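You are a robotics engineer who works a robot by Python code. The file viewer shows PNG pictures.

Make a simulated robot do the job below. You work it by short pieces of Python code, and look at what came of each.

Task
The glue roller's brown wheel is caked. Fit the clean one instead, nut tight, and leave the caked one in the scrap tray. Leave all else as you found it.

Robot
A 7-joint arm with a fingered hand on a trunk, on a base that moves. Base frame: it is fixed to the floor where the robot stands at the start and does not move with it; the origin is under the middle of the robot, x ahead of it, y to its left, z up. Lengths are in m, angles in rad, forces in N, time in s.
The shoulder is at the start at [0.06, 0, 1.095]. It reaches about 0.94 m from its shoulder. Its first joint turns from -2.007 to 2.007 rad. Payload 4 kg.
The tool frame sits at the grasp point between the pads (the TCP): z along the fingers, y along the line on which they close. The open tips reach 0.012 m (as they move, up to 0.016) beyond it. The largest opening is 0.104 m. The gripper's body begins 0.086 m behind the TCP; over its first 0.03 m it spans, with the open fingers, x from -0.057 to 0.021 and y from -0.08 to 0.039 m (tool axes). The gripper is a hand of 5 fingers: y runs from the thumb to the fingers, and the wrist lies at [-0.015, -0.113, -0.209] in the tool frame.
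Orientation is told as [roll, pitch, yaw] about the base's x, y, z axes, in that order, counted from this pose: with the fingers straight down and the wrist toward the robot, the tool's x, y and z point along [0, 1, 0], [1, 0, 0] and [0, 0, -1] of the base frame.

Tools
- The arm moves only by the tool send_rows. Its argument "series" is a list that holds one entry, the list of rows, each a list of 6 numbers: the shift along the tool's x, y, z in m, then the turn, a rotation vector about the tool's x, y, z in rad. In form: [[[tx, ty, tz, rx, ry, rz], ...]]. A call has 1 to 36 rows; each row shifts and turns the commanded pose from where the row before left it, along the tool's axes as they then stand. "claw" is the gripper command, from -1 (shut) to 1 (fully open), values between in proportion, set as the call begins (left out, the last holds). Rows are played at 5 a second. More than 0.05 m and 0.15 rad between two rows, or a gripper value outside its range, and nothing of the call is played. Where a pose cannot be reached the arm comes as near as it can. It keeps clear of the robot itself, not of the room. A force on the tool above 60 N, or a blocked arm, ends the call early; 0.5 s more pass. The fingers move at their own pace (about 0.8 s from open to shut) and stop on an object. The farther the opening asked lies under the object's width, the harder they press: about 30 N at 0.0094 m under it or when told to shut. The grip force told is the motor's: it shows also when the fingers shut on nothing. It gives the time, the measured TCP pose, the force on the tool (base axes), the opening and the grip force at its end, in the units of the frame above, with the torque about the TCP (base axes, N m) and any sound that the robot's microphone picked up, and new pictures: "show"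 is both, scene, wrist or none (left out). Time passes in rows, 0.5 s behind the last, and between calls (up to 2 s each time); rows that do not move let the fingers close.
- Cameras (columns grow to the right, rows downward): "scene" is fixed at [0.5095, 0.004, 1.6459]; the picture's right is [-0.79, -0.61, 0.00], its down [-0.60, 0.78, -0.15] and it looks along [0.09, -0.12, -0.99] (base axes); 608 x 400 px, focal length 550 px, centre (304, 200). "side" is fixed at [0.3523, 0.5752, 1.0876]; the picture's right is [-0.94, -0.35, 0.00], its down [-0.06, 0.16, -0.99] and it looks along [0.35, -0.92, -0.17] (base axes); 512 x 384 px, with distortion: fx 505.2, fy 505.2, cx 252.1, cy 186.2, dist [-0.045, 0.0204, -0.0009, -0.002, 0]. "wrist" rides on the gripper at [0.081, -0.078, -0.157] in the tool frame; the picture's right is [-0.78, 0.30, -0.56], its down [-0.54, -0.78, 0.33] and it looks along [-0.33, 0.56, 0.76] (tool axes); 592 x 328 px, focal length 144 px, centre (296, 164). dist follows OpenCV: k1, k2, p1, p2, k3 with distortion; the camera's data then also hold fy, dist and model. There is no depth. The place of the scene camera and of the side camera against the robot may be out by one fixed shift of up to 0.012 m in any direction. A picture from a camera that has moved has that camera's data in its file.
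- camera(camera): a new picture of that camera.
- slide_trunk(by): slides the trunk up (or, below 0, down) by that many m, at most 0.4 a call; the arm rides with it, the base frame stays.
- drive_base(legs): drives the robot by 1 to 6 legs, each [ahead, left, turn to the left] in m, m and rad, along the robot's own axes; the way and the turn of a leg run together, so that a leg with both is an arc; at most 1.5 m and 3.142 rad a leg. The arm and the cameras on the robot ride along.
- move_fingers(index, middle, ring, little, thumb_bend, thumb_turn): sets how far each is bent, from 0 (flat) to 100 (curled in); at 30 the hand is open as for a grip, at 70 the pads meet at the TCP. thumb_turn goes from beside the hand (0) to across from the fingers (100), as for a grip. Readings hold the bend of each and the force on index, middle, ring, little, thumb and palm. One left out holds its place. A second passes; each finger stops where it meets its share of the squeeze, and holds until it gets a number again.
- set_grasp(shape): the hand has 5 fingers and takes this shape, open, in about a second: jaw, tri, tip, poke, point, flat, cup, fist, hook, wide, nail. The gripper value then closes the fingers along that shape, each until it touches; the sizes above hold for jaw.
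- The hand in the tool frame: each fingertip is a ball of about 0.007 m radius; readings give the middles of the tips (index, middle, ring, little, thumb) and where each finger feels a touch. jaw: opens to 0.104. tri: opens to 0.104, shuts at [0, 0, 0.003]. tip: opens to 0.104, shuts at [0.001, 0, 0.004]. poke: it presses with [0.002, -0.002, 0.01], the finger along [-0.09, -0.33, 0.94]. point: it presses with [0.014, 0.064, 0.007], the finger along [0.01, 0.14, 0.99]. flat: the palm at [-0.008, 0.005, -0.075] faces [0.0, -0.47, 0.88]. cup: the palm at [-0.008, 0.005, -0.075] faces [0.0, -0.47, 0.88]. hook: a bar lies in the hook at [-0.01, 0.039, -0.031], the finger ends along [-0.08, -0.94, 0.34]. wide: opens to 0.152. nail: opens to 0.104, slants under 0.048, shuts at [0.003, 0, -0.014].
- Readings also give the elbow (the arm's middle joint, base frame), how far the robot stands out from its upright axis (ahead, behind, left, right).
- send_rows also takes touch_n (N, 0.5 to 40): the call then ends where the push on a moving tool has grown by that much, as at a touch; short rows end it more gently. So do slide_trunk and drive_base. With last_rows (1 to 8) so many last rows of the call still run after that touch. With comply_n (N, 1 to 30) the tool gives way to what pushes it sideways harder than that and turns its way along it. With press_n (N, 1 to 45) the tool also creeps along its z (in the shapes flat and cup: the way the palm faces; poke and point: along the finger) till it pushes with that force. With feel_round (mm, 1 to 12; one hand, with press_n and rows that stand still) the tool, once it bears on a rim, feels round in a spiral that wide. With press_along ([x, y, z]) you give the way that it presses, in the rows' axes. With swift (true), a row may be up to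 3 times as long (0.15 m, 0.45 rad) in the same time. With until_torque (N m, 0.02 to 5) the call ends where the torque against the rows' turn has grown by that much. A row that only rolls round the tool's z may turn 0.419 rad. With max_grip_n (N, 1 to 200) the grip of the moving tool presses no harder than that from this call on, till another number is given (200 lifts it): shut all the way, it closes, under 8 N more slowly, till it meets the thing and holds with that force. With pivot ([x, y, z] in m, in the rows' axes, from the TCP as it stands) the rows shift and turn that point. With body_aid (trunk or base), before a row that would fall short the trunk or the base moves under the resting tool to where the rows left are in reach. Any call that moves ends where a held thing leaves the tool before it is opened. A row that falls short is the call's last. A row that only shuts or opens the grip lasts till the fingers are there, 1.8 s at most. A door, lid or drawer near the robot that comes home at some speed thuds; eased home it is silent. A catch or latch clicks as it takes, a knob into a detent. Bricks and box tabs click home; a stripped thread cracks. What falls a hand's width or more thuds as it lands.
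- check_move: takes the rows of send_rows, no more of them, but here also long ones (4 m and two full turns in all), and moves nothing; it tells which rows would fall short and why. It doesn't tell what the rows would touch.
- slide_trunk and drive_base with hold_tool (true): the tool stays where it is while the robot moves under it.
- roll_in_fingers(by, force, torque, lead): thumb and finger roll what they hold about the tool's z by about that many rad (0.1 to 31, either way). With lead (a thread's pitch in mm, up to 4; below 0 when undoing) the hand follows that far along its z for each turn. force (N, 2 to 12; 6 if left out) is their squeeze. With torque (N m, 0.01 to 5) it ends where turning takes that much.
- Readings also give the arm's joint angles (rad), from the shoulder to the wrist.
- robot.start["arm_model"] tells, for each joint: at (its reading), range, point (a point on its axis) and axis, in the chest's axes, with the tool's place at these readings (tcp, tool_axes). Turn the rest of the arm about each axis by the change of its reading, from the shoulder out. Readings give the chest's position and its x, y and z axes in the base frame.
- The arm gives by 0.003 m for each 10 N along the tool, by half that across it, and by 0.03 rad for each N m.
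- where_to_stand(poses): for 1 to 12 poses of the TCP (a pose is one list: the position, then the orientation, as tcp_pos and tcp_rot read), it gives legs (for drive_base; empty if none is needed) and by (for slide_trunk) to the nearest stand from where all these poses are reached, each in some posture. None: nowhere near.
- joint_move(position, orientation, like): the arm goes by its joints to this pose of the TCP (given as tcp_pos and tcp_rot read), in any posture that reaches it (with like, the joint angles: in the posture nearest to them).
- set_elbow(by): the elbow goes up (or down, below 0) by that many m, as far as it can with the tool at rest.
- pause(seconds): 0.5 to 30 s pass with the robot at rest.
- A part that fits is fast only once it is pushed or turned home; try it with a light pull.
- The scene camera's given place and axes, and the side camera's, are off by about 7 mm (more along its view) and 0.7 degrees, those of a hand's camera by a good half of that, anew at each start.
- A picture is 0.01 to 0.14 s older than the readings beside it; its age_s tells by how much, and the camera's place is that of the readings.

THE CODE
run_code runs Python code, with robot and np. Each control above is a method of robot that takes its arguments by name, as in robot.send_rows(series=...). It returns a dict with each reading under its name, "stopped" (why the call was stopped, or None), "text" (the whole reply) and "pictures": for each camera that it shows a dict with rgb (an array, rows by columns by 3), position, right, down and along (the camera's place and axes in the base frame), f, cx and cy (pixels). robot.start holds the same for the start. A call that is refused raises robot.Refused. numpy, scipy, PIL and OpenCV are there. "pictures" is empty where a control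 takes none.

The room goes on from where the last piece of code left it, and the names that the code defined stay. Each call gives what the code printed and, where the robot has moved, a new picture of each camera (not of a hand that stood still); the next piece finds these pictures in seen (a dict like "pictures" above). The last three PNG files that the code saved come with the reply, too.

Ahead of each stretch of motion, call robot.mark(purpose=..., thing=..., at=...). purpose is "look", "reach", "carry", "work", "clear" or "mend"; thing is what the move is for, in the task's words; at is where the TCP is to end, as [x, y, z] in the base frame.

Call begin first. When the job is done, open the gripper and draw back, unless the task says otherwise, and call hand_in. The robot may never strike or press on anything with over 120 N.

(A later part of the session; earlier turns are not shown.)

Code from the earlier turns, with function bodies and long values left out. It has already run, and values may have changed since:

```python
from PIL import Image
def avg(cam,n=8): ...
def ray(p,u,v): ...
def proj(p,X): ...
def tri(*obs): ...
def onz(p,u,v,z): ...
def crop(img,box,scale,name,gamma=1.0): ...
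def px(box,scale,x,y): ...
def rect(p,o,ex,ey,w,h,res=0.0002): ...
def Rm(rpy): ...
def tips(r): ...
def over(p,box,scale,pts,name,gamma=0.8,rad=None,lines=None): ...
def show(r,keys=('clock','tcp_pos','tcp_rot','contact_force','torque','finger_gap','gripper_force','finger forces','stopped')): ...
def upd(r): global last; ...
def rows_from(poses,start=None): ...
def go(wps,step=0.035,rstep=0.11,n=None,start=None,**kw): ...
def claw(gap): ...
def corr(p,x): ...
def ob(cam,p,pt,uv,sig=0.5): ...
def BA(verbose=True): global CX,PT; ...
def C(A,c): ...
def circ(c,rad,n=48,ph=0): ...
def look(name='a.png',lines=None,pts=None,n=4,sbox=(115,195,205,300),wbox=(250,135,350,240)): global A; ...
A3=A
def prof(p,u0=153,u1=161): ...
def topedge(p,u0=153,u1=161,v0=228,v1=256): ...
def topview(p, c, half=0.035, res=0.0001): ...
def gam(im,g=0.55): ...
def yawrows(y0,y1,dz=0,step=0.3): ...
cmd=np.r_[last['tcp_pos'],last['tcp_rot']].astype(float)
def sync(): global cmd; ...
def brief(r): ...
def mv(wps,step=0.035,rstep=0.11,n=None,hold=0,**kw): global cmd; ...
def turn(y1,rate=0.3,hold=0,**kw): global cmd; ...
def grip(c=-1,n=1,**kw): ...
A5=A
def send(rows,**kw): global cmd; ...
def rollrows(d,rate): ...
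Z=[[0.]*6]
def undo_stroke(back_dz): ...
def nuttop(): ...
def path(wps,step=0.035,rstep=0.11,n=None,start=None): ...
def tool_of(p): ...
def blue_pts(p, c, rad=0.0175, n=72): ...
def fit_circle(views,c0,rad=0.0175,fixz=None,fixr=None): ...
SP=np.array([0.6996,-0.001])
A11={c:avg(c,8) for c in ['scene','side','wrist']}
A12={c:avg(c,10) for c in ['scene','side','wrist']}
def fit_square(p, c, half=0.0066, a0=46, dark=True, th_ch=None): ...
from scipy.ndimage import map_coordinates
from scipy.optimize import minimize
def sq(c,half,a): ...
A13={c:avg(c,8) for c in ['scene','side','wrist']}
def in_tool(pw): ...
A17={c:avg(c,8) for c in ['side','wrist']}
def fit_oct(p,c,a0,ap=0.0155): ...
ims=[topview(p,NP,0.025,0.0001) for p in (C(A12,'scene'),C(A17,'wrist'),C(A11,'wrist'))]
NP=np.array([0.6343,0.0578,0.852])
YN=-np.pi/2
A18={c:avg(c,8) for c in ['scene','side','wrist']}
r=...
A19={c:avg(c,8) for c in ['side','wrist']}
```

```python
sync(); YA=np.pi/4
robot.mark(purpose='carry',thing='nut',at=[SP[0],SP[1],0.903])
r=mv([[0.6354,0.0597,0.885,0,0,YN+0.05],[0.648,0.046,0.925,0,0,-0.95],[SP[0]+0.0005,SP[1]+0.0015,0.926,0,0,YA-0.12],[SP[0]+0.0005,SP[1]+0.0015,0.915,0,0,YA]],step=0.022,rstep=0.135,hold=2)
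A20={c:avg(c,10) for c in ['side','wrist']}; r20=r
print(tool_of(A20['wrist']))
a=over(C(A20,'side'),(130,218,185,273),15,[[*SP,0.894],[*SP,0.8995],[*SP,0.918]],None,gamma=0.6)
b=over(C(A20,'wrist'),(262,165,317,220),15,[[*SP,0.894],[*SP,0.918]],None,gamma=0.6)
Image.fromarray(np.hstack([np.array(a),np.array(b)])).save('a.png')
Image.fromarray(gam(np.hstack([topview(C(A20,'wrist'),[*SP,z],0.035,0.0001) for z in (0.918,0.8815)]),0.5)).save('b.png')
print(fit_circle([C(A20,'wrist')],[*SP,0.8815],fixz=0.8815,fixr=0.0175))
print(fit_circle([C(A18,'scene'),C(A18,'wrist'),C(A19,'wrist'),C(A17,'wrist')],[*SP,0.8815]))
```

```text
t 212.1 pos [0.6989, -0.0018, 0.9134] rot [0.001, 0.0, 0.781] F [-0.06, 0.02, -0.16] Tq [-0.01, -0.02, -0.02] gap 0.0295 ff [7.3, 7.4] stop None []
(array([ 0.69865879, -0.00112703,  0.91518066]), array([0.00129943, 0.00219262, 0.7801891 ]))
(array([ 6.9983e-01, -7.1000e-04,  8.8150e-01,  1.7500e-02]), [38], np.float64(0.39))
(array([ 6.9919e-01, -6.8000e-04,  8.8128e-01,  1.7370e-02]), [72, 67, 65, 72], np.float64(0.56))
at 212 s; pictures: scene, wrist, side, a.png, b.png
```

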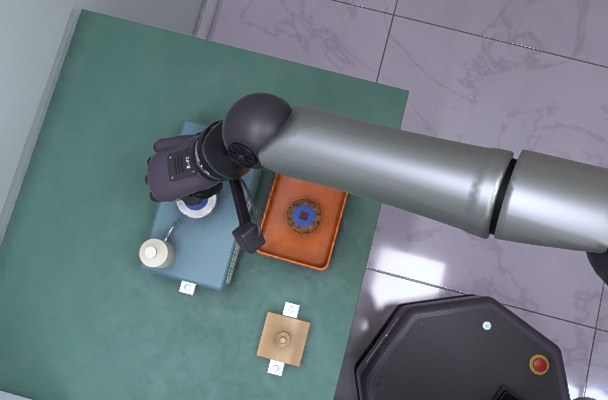

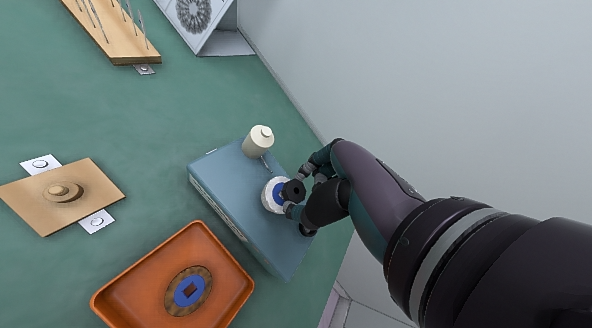

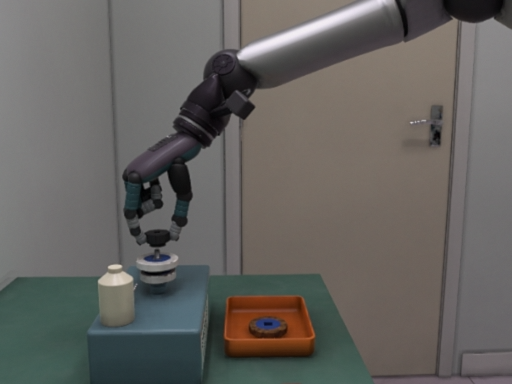

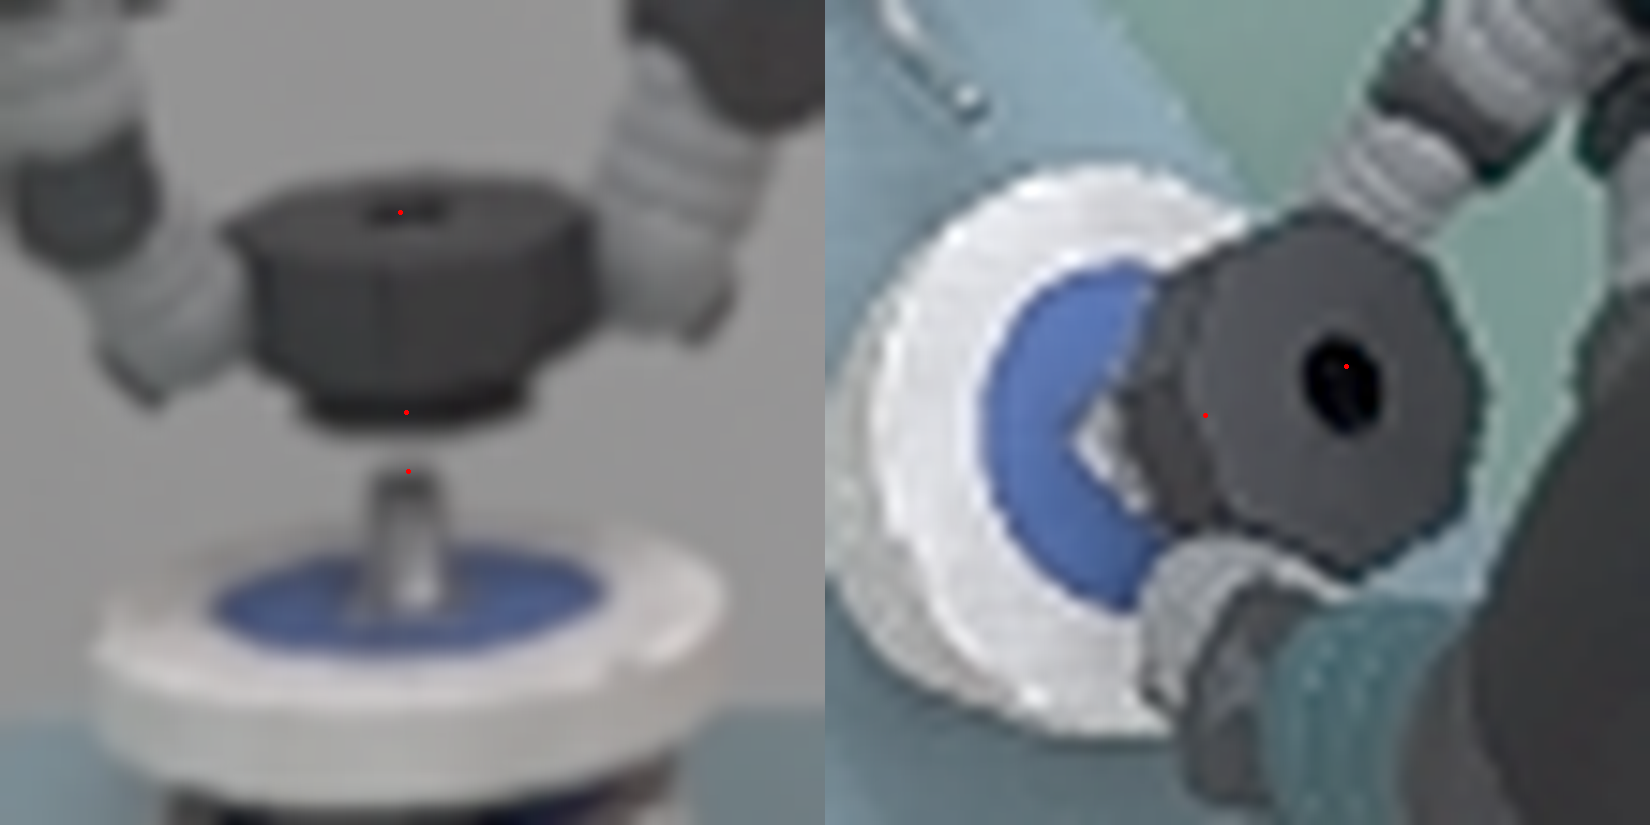

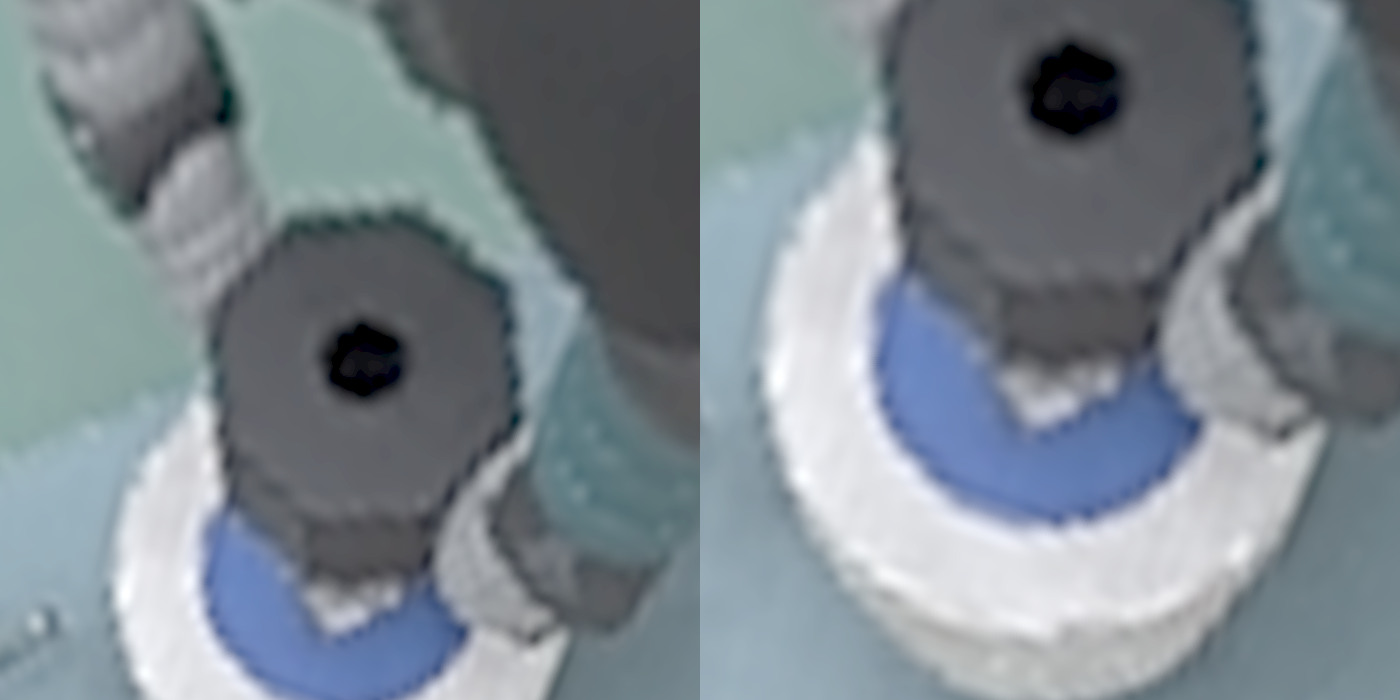

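```python
d=Rm(cmd[3:]).T@np.array([0.0006,0.0017,0])
r=send([[d[0],d[1],0.001,0,0,0]]+[[0,0,0.0015,0,0,0]]*11,touch_n=2.5)
def nutlook(name='a.png',n=8):
    global A
    A={c:avg(c,n) for c in ['side','wrist']}
    a=over(C(A,'side'),(130,225,185,280),15,[[*SP,0.9006],[*SP,0.9056]],None,gamma=0.6)
    b=over(C(A,'wrist'),(262,165,317,220),15,[[*SP,0.9056]],None,gamma=0.6)
    Image.fromarray(np.hstack([np.array(a),np.array(b)])).save(name); print('top edge',topedge(A['side']),tool_of(A['wrist']))
nutlook()
```

```text
t 214.9 pos [0.6992, 0.0004, 0.9026] rot [0.002, 0.0, 0.781] F [-0.3, 1.1, 0.7] Tq [0.03, -0.05, 0.04] gap 0.0303 ff [7.7, 7.6] stop stopped in row 11: the force on the tool changed by as much as was asked; the commanded pose now lies on the row's line, as far along as the tool got []
top edge 237.62137096774194 (array([ 6.99633043e-01, -5.73437310e-04,  9.02672212e-01]), array([ 0.00193246, -0.00090915,  0.77875498]))
at 215 s; pictures: scene, wrist, side, a.png
```

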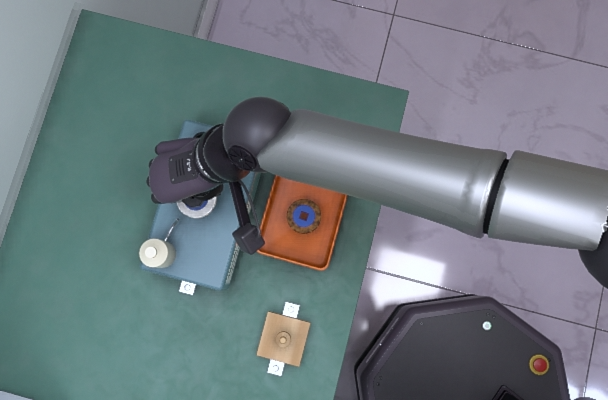

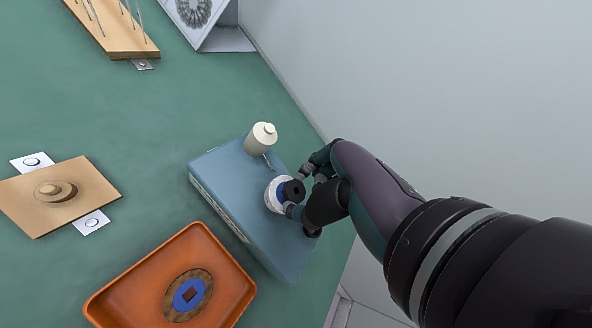

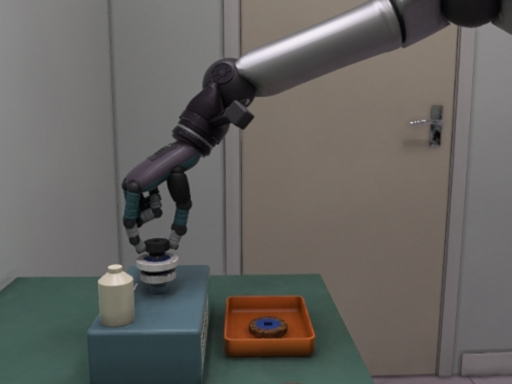

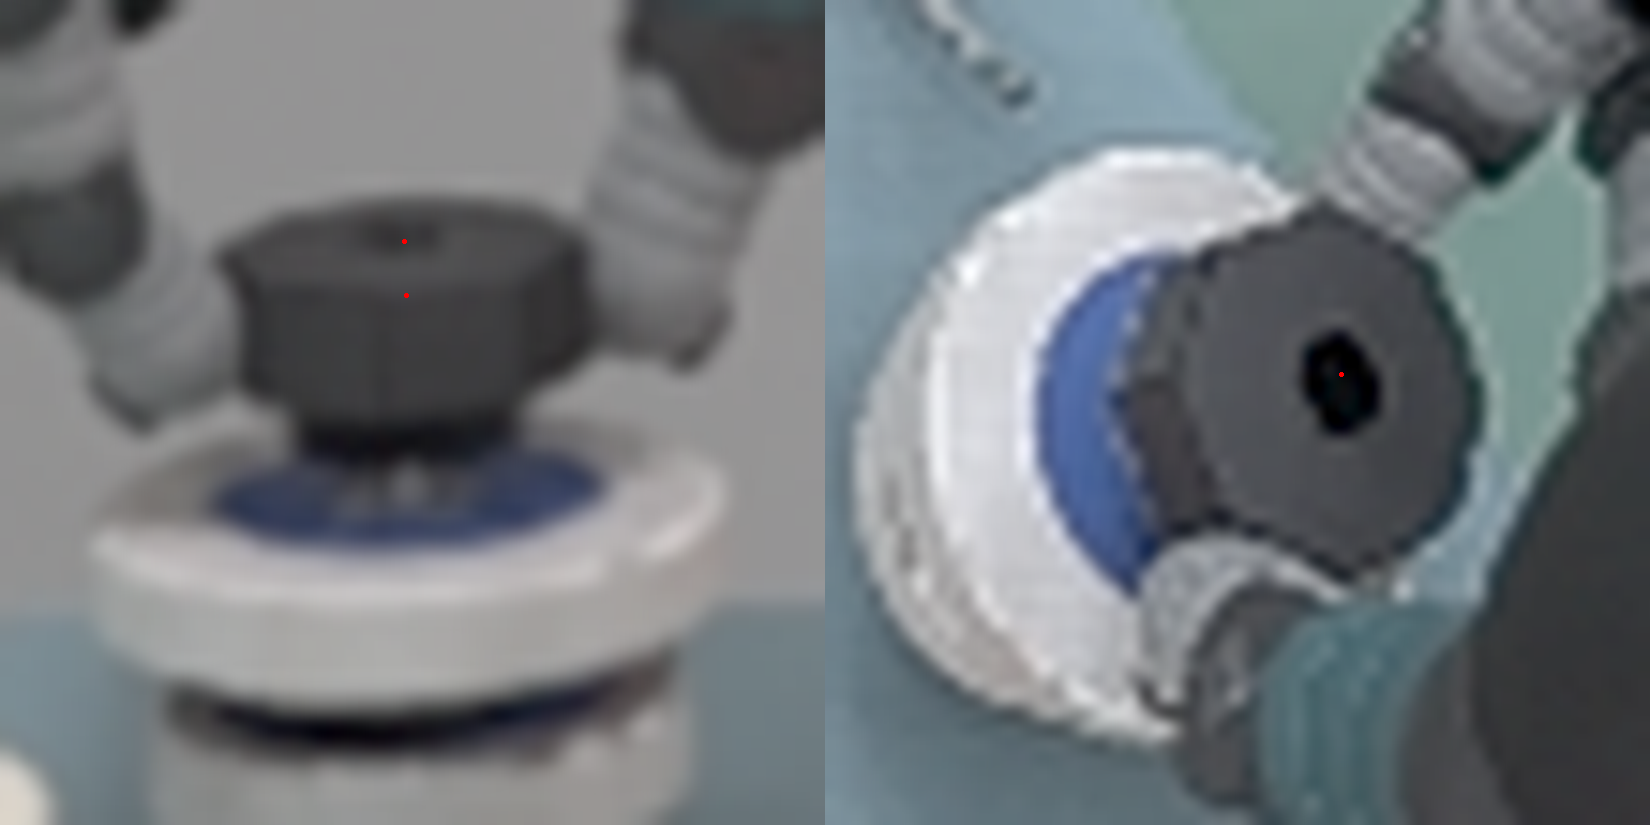

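```python
robot.mark(purpose='work',thing='nut',at=[SP[0],SP[1],0.898])
cmd[:3]=[0.6994,-0.0003,0.9026]; cmd[3:5]=0
r=send([[0,0,0.0013,0,0,0]]+rollrows(YN-cmd[5],0.2)+Z*3,until_torque=0.25)
nutlook()
```

```text
t 218.4 pos [0.6991, 0.0003, 0.9021] rot [0.002, 0.001, -1.563] F [-1.22, -0.34, 1.87] Tq [-0.01, 0.01, 0.03] gap 0.0299 ff [8.3, 6.8] stop None []
top edge 237.95969014488597 (array([7.02236549e-01, 3.42827326e-06, 9.02375831e-01]), array([-1.71590417e-03,  1.51704322e-03, -1.56432562e+00]))
at 218 s; pictures: scene, wrist, side, a.png
```

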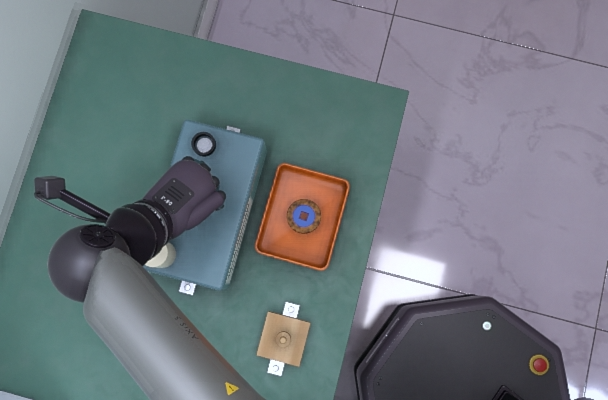

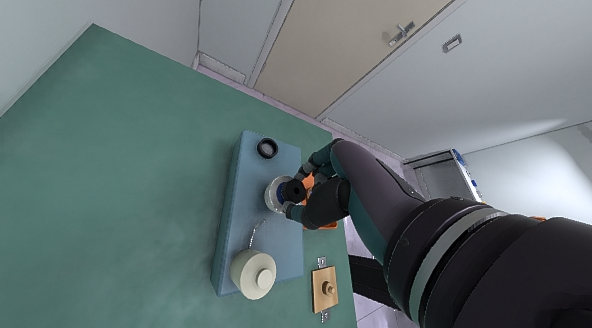

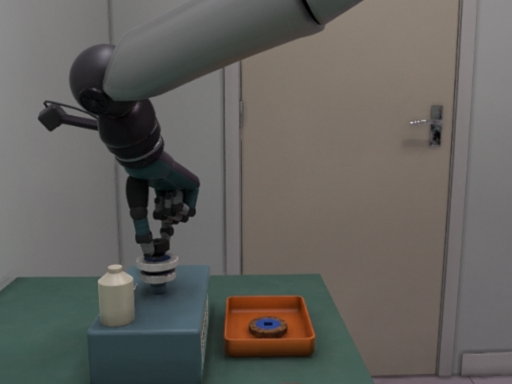

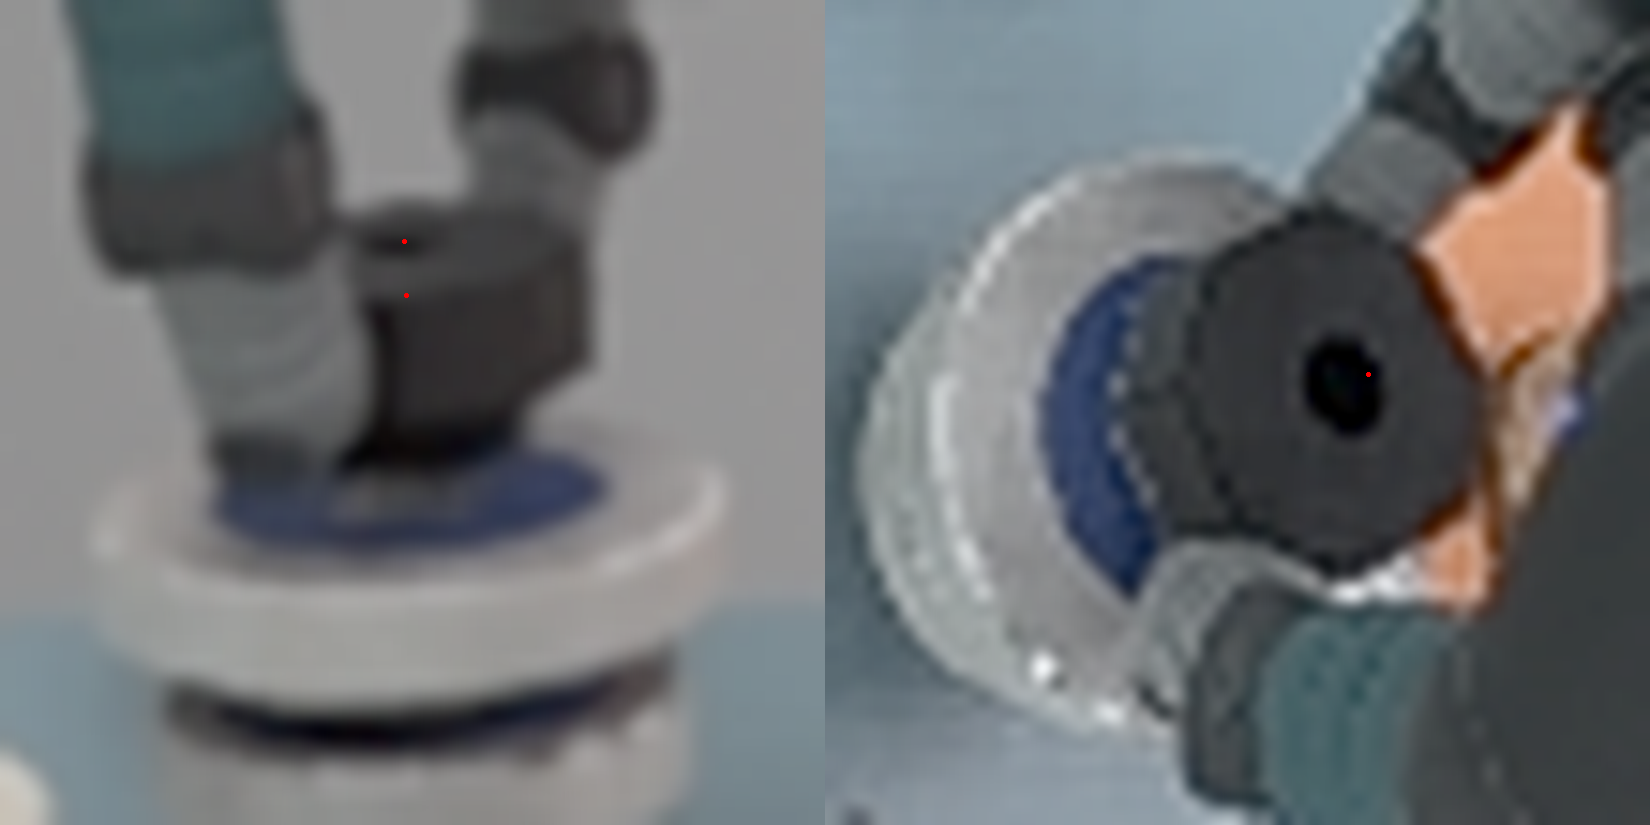

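```python
YB=np.pi/2
H=[237.96]
def do_stroke(zt,guard=0.2,rate=0.24,f=8,y0=YB,y1=YN):
    dz=zt-cmd[2]
    send(Z+[[0,0,-dz,0,0,0]]+rollrows(y0-cmd[5],0.33),claw=claw(0.046))
    r=grip(max_grip_n=f)
    r=send([[0,0,0.0008,0,0,0]]+rollrows(y1-cmd[5],rate)+Z*2,until_torque=guard)
    p=avg('side',4); H.append(topedge(p,156,161)); print('   top',round(H[-1],2),'cmd',cmd.round(4))
    return r
cmd[:2]=[0.6994,-0.0006]
for i in range(2):
    r=do_stroke(0.9018-0.000625*i)
    if r['stopped']: break
nutlook()
```

```text
t 223.2 pos [0.7005, 0.0009, 0.9016] rot [0.001, -0.006, 1.573] F [0.1, 0.4, 0.0] Tq [0.02, -0.01, 0.0] gap 0.0472 ff [0.1, 0.0] stop None []
t 224.7 pos [0.7009, 0.0008, 0.9014] rot [0.001, -0.006, 1.573] F [0.29, 0.01, -0.05] Tq [0.02, 0.01, 0.0] gap 0.0299 ff [6.5, 6.9] stop None []
t 228.8 pos [0.6999, 0.0009, 0.9013] rot [0.005, 0.0, -1.569] F [-2.39, -1.42, 0.4] Tq [-0.03, 0.02, 0.03] gap 0.0283 ff [7.3, 5.1] stop None []
   top 238.47 cmd [ 6.9940e-01 -6.0000e-04  9.0100e-01  0.0000e+00  0.0000e+00 -1.5708e+00]
t 232.7 pos [0.6996, 0.001, 0.9018] rot [-0.002, -0.008, 1.574] F [-0.6, 0.6, 0.6] Tq [0.0, -0.02, -0.02] gap 0.0467 ff [0.0, 0.0] stop None []
t 234.6 pos [0.6993, 0.0011, 0.9016] rot [-0.001, -0.008, 1.574] F [-0.3, 0.11, 0.0] Tq [0.03, -0.01, 0.0] gap 0.0284 ff [7.7, 7.6] stop None []
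t 238.5 pos [0.6989, -0.0003, 0.9005] rot [0.001, -0.001, -1.571] F [1.09, -3.41, 0.09] Tq [-0.02, 0.0, 0.03] gap 0.0271 ff [9.5, 5.8] stop None []
   top 238.75 cmd [ 6.9940e-01 -6.0000e-04  9.0040e-01  0.0000e+00  0.0000e+00 -1.5708e+00]
top edge 238.84060955518945 (array([ 6.99661639e-01, -4.98976576e-04,  9.00369637e-01]), array([ 6.85819978e-04,  1.68252299e-03, -1.57267397e+00]))
at 238 s; pictures: scene, wrist, side, a.png
```

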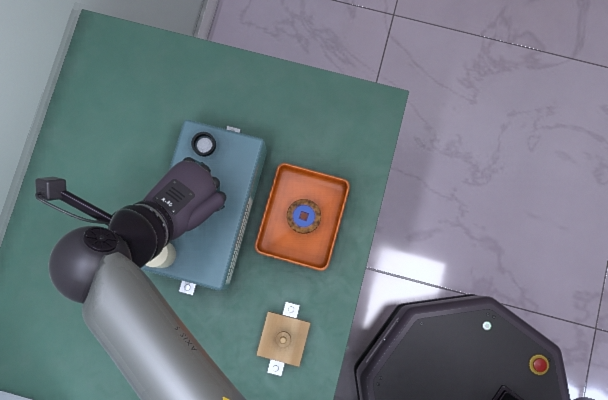

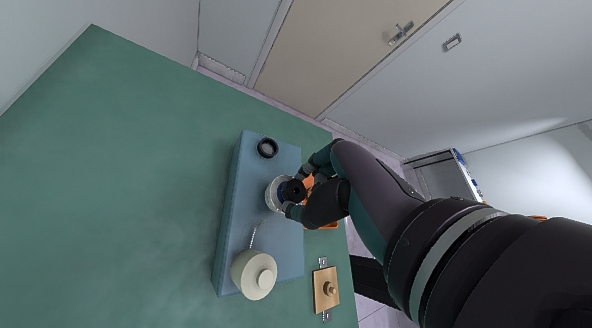

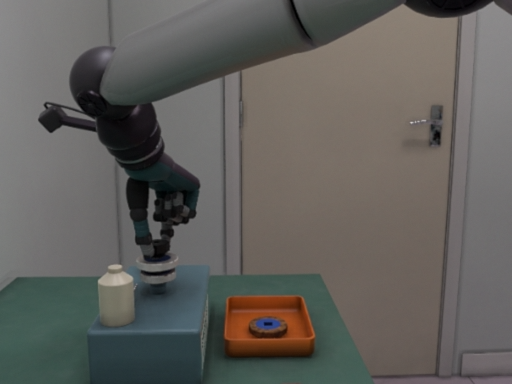

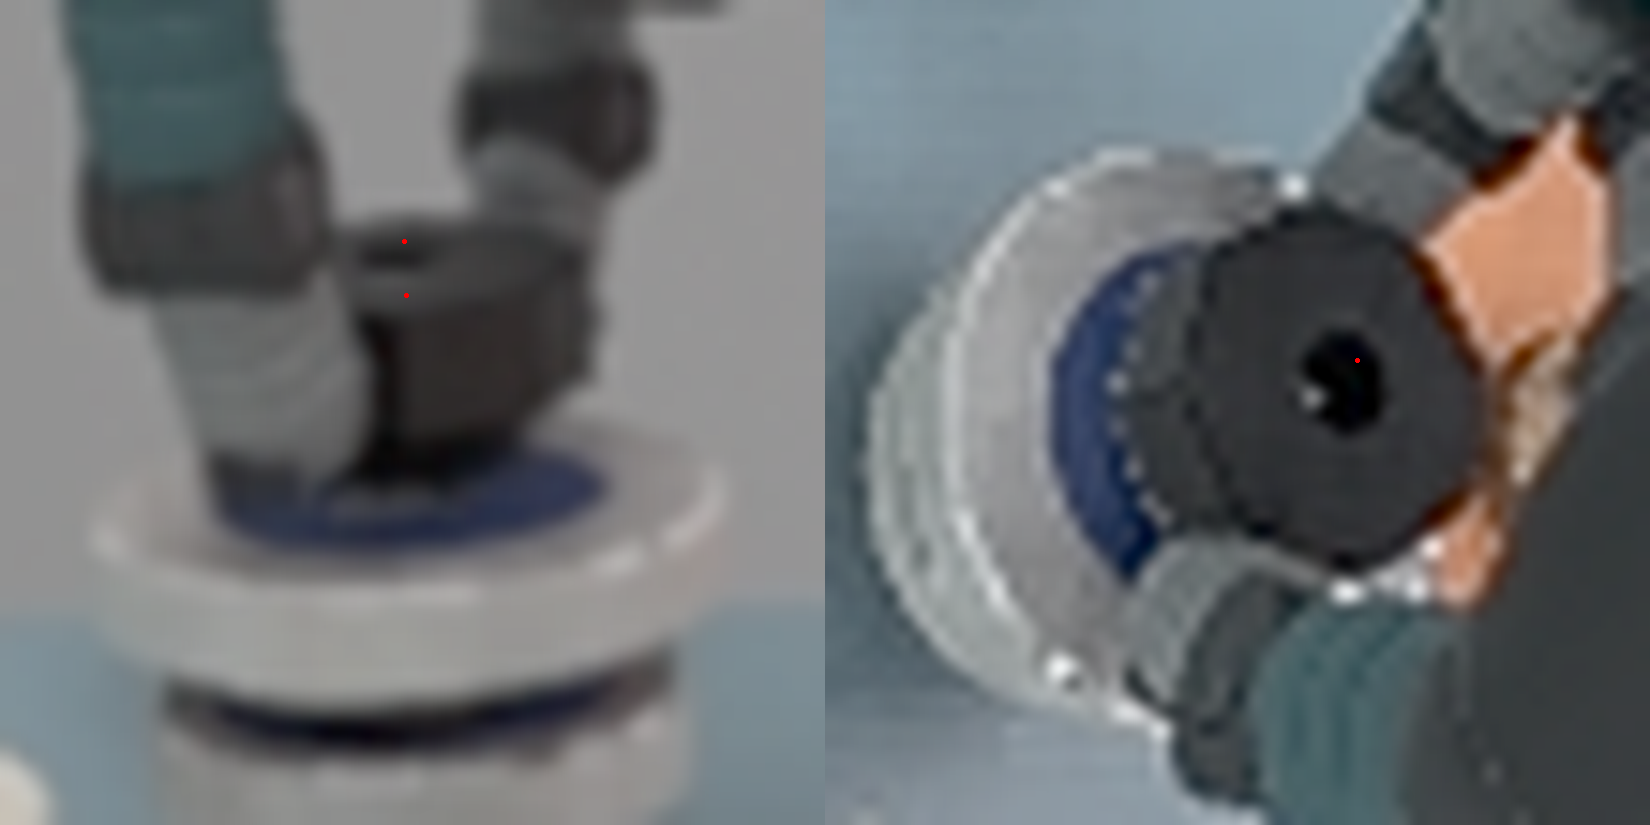

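```python
cmd[:2]+=[0,0]
for i in range(2,6):
    r=do_stroke(0.9018-0.000625*i)
    if r['stopped']: break
nutlook()
```

```text
t 243.2 pos [0.6994, 0.0002, 0.9007] rot [-0.005, -0.006, 1.572] F [0.6, -0.2, -0.3] Tq [0.01, -0.03, -0.02] gap 0.0463 ff [0.1, 0.0] stop None []
t 245.1 pos [0.7009, 0.0005, 0.8997] rot [-0.003, -0.006, 1.572] F [0.12, 0.04, -0.1] Tq [0.06, 0.05, 0.02] gap 0.0287 ff [7.4, 7.5] stop None []
t 249.2 pos [0.7003, 0.0006, 0.8994] rot [0.002, 0.0, -1.57] F [-1.31, -1.72, 0.87] Tq [-0.06, 0.04, -0.01] gap 0.03 ff [9.0, 6.5] stop None []
   top 239.29 cmd [ 6.9940e-01 -6.0000e-04  8.9980e-01  0.0000e+00  0.0000e+00 -1.5708e+00]
t 253.2 pos [0.7, 0.0002, 0.8994] rot [-0.005, -0.005, 1.571] F [-0.4, -0.3, -1.2] Tq [-0.01, 0.03, 0.01] gap 0.0456 ff [0.0, 0.0] stop None []
t 254.9 pos [0.7001, 0.0, 0.9002] rot [-0.003, -0.005, 1.569] F [0.22, 0.64, -0.03] Tq [0.02, 0.02, -0.02] gap 0.027 ff [9.4, 7.7] stop None []
t 258.8 pos [0.7004, -0.001, 0.8995] rot [0.002, -0.003, -1.571] F [-1.19, -2.41, 0.05] Tq [-0.05, 0.01, 0.03] gap 0.0244 ff [9.5, 6.7] stop None []
   top 239.57 cmd [ 6.9940e-01 -6.0000e-04  8.9910e-01  0.0000e+00  0.0000e+00 -1.5708e+00]
t 262.8 pos [0.6994, 0.0013, 0.8986] rot [-0.006, -0.009, 1.572] F [-0.4, -0.5, 0.9] Tq [0.0, 0.02, -0.01] gap 0.0467 ff [0.1, 0.1] stop None []
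t 264.5 pos [0.6993, 0.0011, 0.8982] rot [-0.002, -0.006, 1.571] F [-0.02, -0.3, 0.27] Tq [-0.03, 0.0, 0.03] gap 0.0259 ff [7.2, 7.4] stop None []
t 268.3 pos [0.7011, 0.0006, 0.8989] rot [0.003, 0.0, -1.571] F [-0.88, -1.96, 0.0] Tq [-0.02, 0.0, 0.02] gap 0.03 ff [8.7, 5.6] stop None []
   top 240.07 cmd [ 6.9940e-01 -6.0000e-04  8.9850e-01  0.0000e+00  0.0000e+00 -1.5708e+00]
t 272.3 pos [0.6994, 0.0008, 0.8992] rot [-0.004, -0.004, 1.574] F [0.0, -0.2, 0.2] Tq [-0.01, -0.02, 0.01] gap 0.0458 ff [0.1, 0.0] stop None []
t 274.0 pos [0.6995, 0.0018, 0.899] rot [-0.002, -0.004, 1.572] F [0.06, 0.29, 0.28] Tq [0.02, -0.02, 0.0] gap 0.0292 ff [7.3, 6.6] stop None []
t 277.8 pos [0.6997, -0.0006, 0.8994] rot [0.003, 0.001, -1.572] F [-1.22, -1.37, 0.49] Tq [-0.02, 0.02, 0.02] gap 0.0292 ff [8.9, 5.7] stop None []
   top 240.39 cmd [ 6.9940e-01 -6.0000e-04  8.9790e-01  0.0000e+00  0.0000e+00 -1.5708e+00]
top edge 240.48071625344352 (array([ 7.00694892e-01, -5.92649614e-04,  8.97898214e-01]), array([ 0.00192434,  0.00260834, -1.57218346]))
at 278 s; pictures: scene, wrist, side, a.png
```

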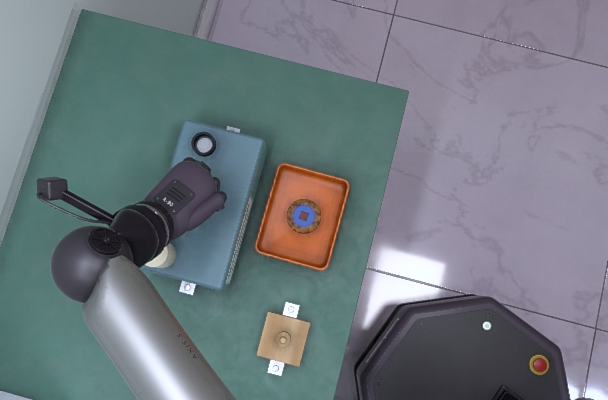

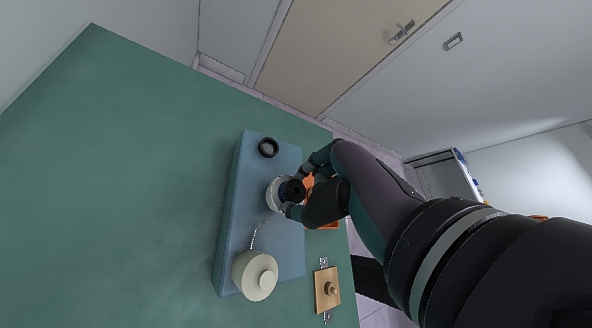

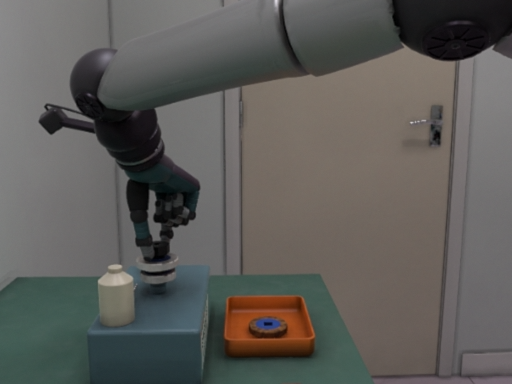

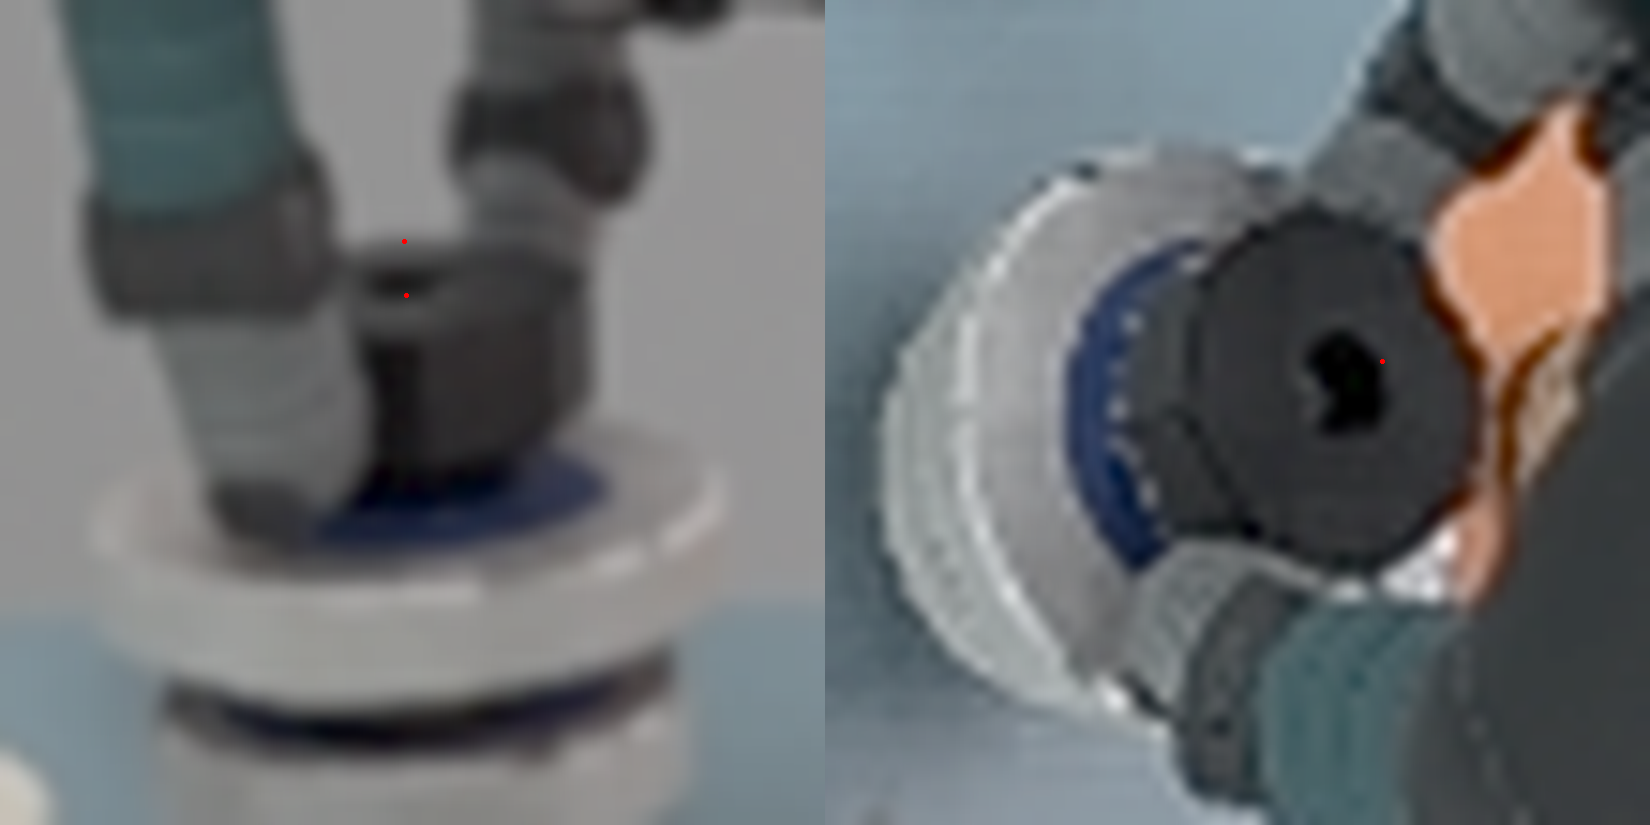

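```python
r=do_stroke(0.8981,guard=0.18,rate=0.15,f=12)
print(r['text'])
nutlook()
```

```text
t 281.8 pos [0.7003, 0.001, 0.8981] rot [-0.003, -0.007, 1.569] F [0.6, -0.2, -0.3] Tq [-0.01, 0.0, -0.01] gap 0.0455 ff [0.1, 0.1] stop None []
t 283.5 pos [0.7009, 0.0013, 0.8983] rot [-0.003, -0.006, 1.568] F [-0.09, -0.45, 0.1] Tq [-0.02, 0.02, 0.04] gap 0.0286 ff [10.5, 11.1] stop None []
t 288.7 pos [0.6993, 0.0, 0.8982] rot [0.004, 0.003, -1.573] F [-0.99, -3.04, 0.09] Tq [-0.02, 0.03, 0.08] gap 0.0283 ff [12.7, 9.4] stop None []
   top 240.84 cmd [ 6.9940e-01 -6.0000e-04  8.9730e-01  0.0000e+00  0.0000e+00 -1.5708e+00]
clock: 288.7
tcp_pos: [0.6993, 0.0, 0.8982]
tcp_rot: [0.004, 0.003, -1.573]
contact_force: [-1.1, -3.5, -1.0]
mean force: [-0.99, -3.04, 0.09]
torque: [-0.02, 0.03, 0.08]
finger_gap: 0.0283
gripper_force: 11.8
shape: tip
bend: [59.0, 100.0, 100.0, 100.0, 59.0, 100.0]
finger forces: [12.7, 0.0, 0.1, 0.0, 9.4, 0.0]
fingertips: [[0.0, 0.0215, 0.0037], [-0.0081, -0.0028, -0.0587], [-0.0246, -0.0046, -0.0648], [-0.0365, -0.0053, -0.0699], [0.001, -0.0218, 0.0031]]
touch: [[-0.0017, 0.0172, 0.0035], -, -, -, [0.0014, -0.0149, 0.0026]]
joint angles: [-0.585, 1.354, -1.162, 0.888, 0.489, 1.302, 1.497]
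elbow: [0.3429, 0.1882, 1.1676]
joints allow a turn about the tool's z of: [0.524, -3.491]
trunk travel left (down, up): [-0.671, 0.319]
robot x, y, heading: [0.0028, 0.0002, 0.001]
stands out: [0.727, 0.276, 0.276, 0.276]
chest position: [0.0018, 0.0012, 1.0908]
chest axes: [[1.0, 0.0, -0.0023], [0.0, 1.0, -0.001], [0.0023, 0.001, 1.0]]
top edge 240.94207712248866 (array([ 7.00654912e-01, -2.64856786e-05,  8.97037816e-01]), array([ 6.76100149e-04,  8.18628084e-04, -1.57402146e+00]))
at 289 s; pictures: scene, wrist, side, a.png
```

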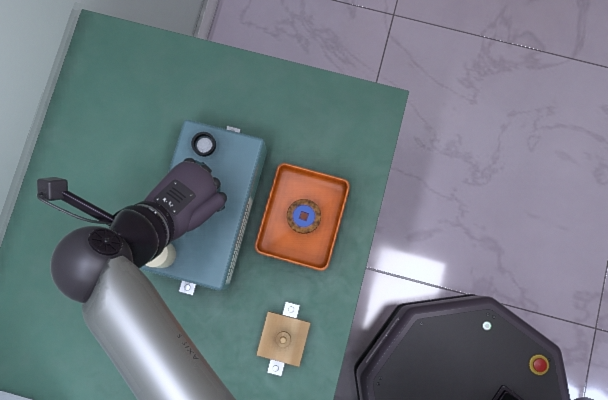

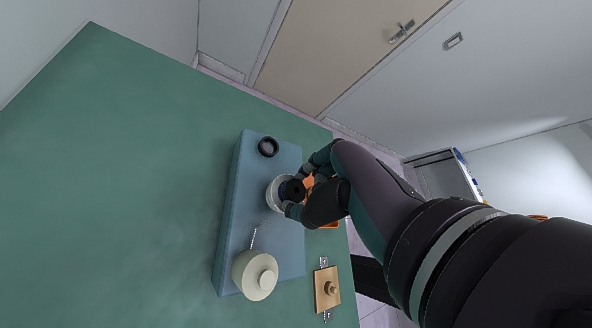

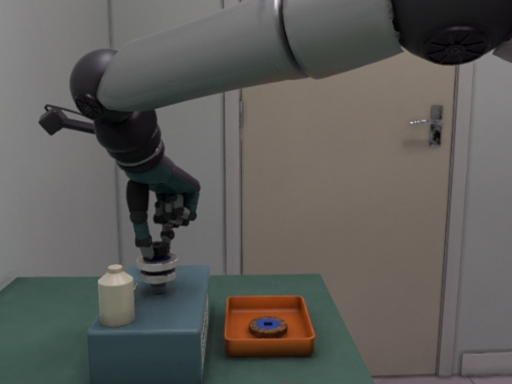

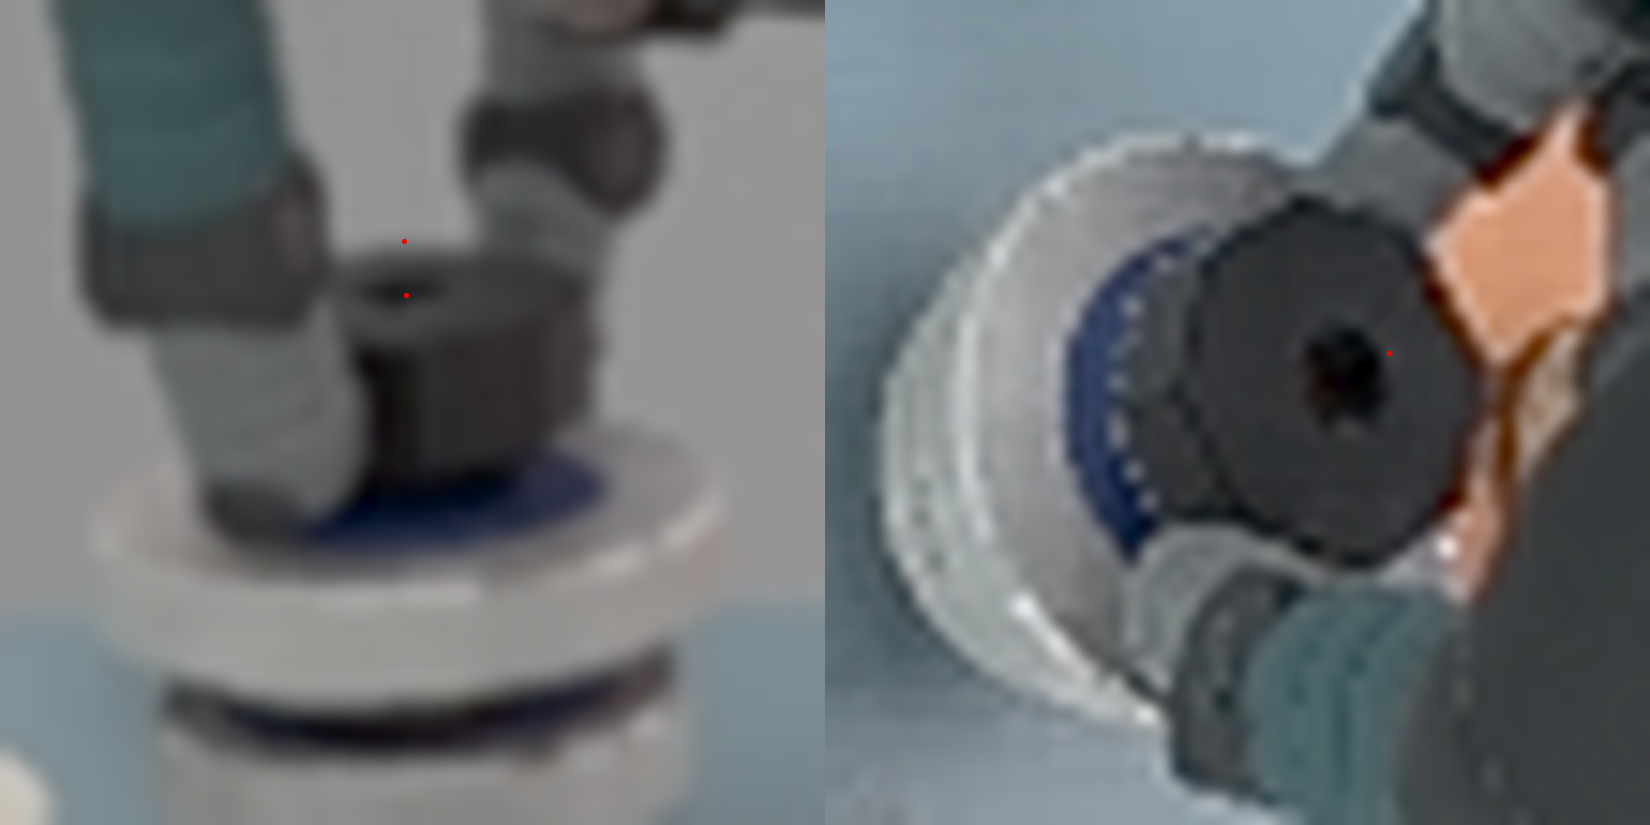

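```python
r=do_stroke(0.8977,guard=0.2,rate=0.1,f=14,y0=YA)
print(r['text'])
nutlook()
```

```text
t 292.2 pos [0.7005, 0.0013, 0.8973] rot [0.001, 0.0, 0.79] F [0.9, 0.1, -0.3] Tq [0.02, 0.01, 0.01] gap 0.0465 ff [0.0, 0.1] stop None []
t 293.9 pos [0.7007, 0.0011, 0.8974] rot [0.002, -0.002, 0.787] F [-0.04, 0.12, 0.11] Tq [0.03, 0.03, -0.01] gap 0.0292 ff [9.6, 9.0] stop None []
t 297.2 pos [0.7014, 0.0011, 0.8986] rot [0.003, 0.003, -0.168] F [0.1, -0.7, 1.2] Tq [-0.01, -0.03, 0.18] gap 0.0276 ff [12.9, 12.6] stop stopped in row 12: the torque grew by the amount asked; the commanded pose is now the measured one []
   top 240.97 cmd [ 0.7014  0.0011  0.8986  0.003   0.003  -0.168 ]
clock: 297.2
tcp_pos: [0.7014, 0.0011, 0.8986]
tcp_rot: [0.003, 0.003, -0.168]
contact_force: [0.1, -0.7, 1.2]
torque: [-0.01, -0.03, 0.18]
finger_gap: 0.0276
gripper_force: 13.8
shape: tip
bend: [60.0, 100.0, 100.0, 100.0, 58.0, 100.0]
finger forces: [12.9, 0.0, 0.0, 0.0, 12.6, 0.0]
fingertips: [[0.0015, 0.0199, 0.0036], [-0.0085, -0.0036, -0.0581], [-0.0253, -0.0045, -0.0661], [-0.0368, -0.0053, -0.0717], [-0.0021, -0.0219, 0.0028]]
touch: [[0.0008, 0.0157, 0.0038], -, -, -, [-0.0012, -0.0174, 0.0024]]
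joint angles: [-0.229, 0.843, -0.335, 1.445, 0.398, 0.262, -0.103]
elbow: [0.3138, 0.0599, 1.3215]
joints allow a turn about the tool's z of: [1.92, -2.094]
trunk travel left (down, up): [-0.671, 0.319]
robot x, y, heading: [0.0028, 0.0002, 0.001]
stands out: [0.748, 0.276, 0.276, 0.276]
chest position: [0.0019, 0.0003, 1.0918]
chest axes: [[1.0, -0.0001, -0.002], [0.0001, 1.0, -0.0006], [0.002, 0.0006, 1.0]]
stopped in row 12: the torque grew by the amount asked; the commanded pose is now the measured one
top edge 241.0261092665258 (array([0.70098419, 0.00130833, 0.8974087 ]), array([-0.00024891,  0.00214529, -0.16741789]))
at 297 s; pictures: scene, wrist, side, a.png
```

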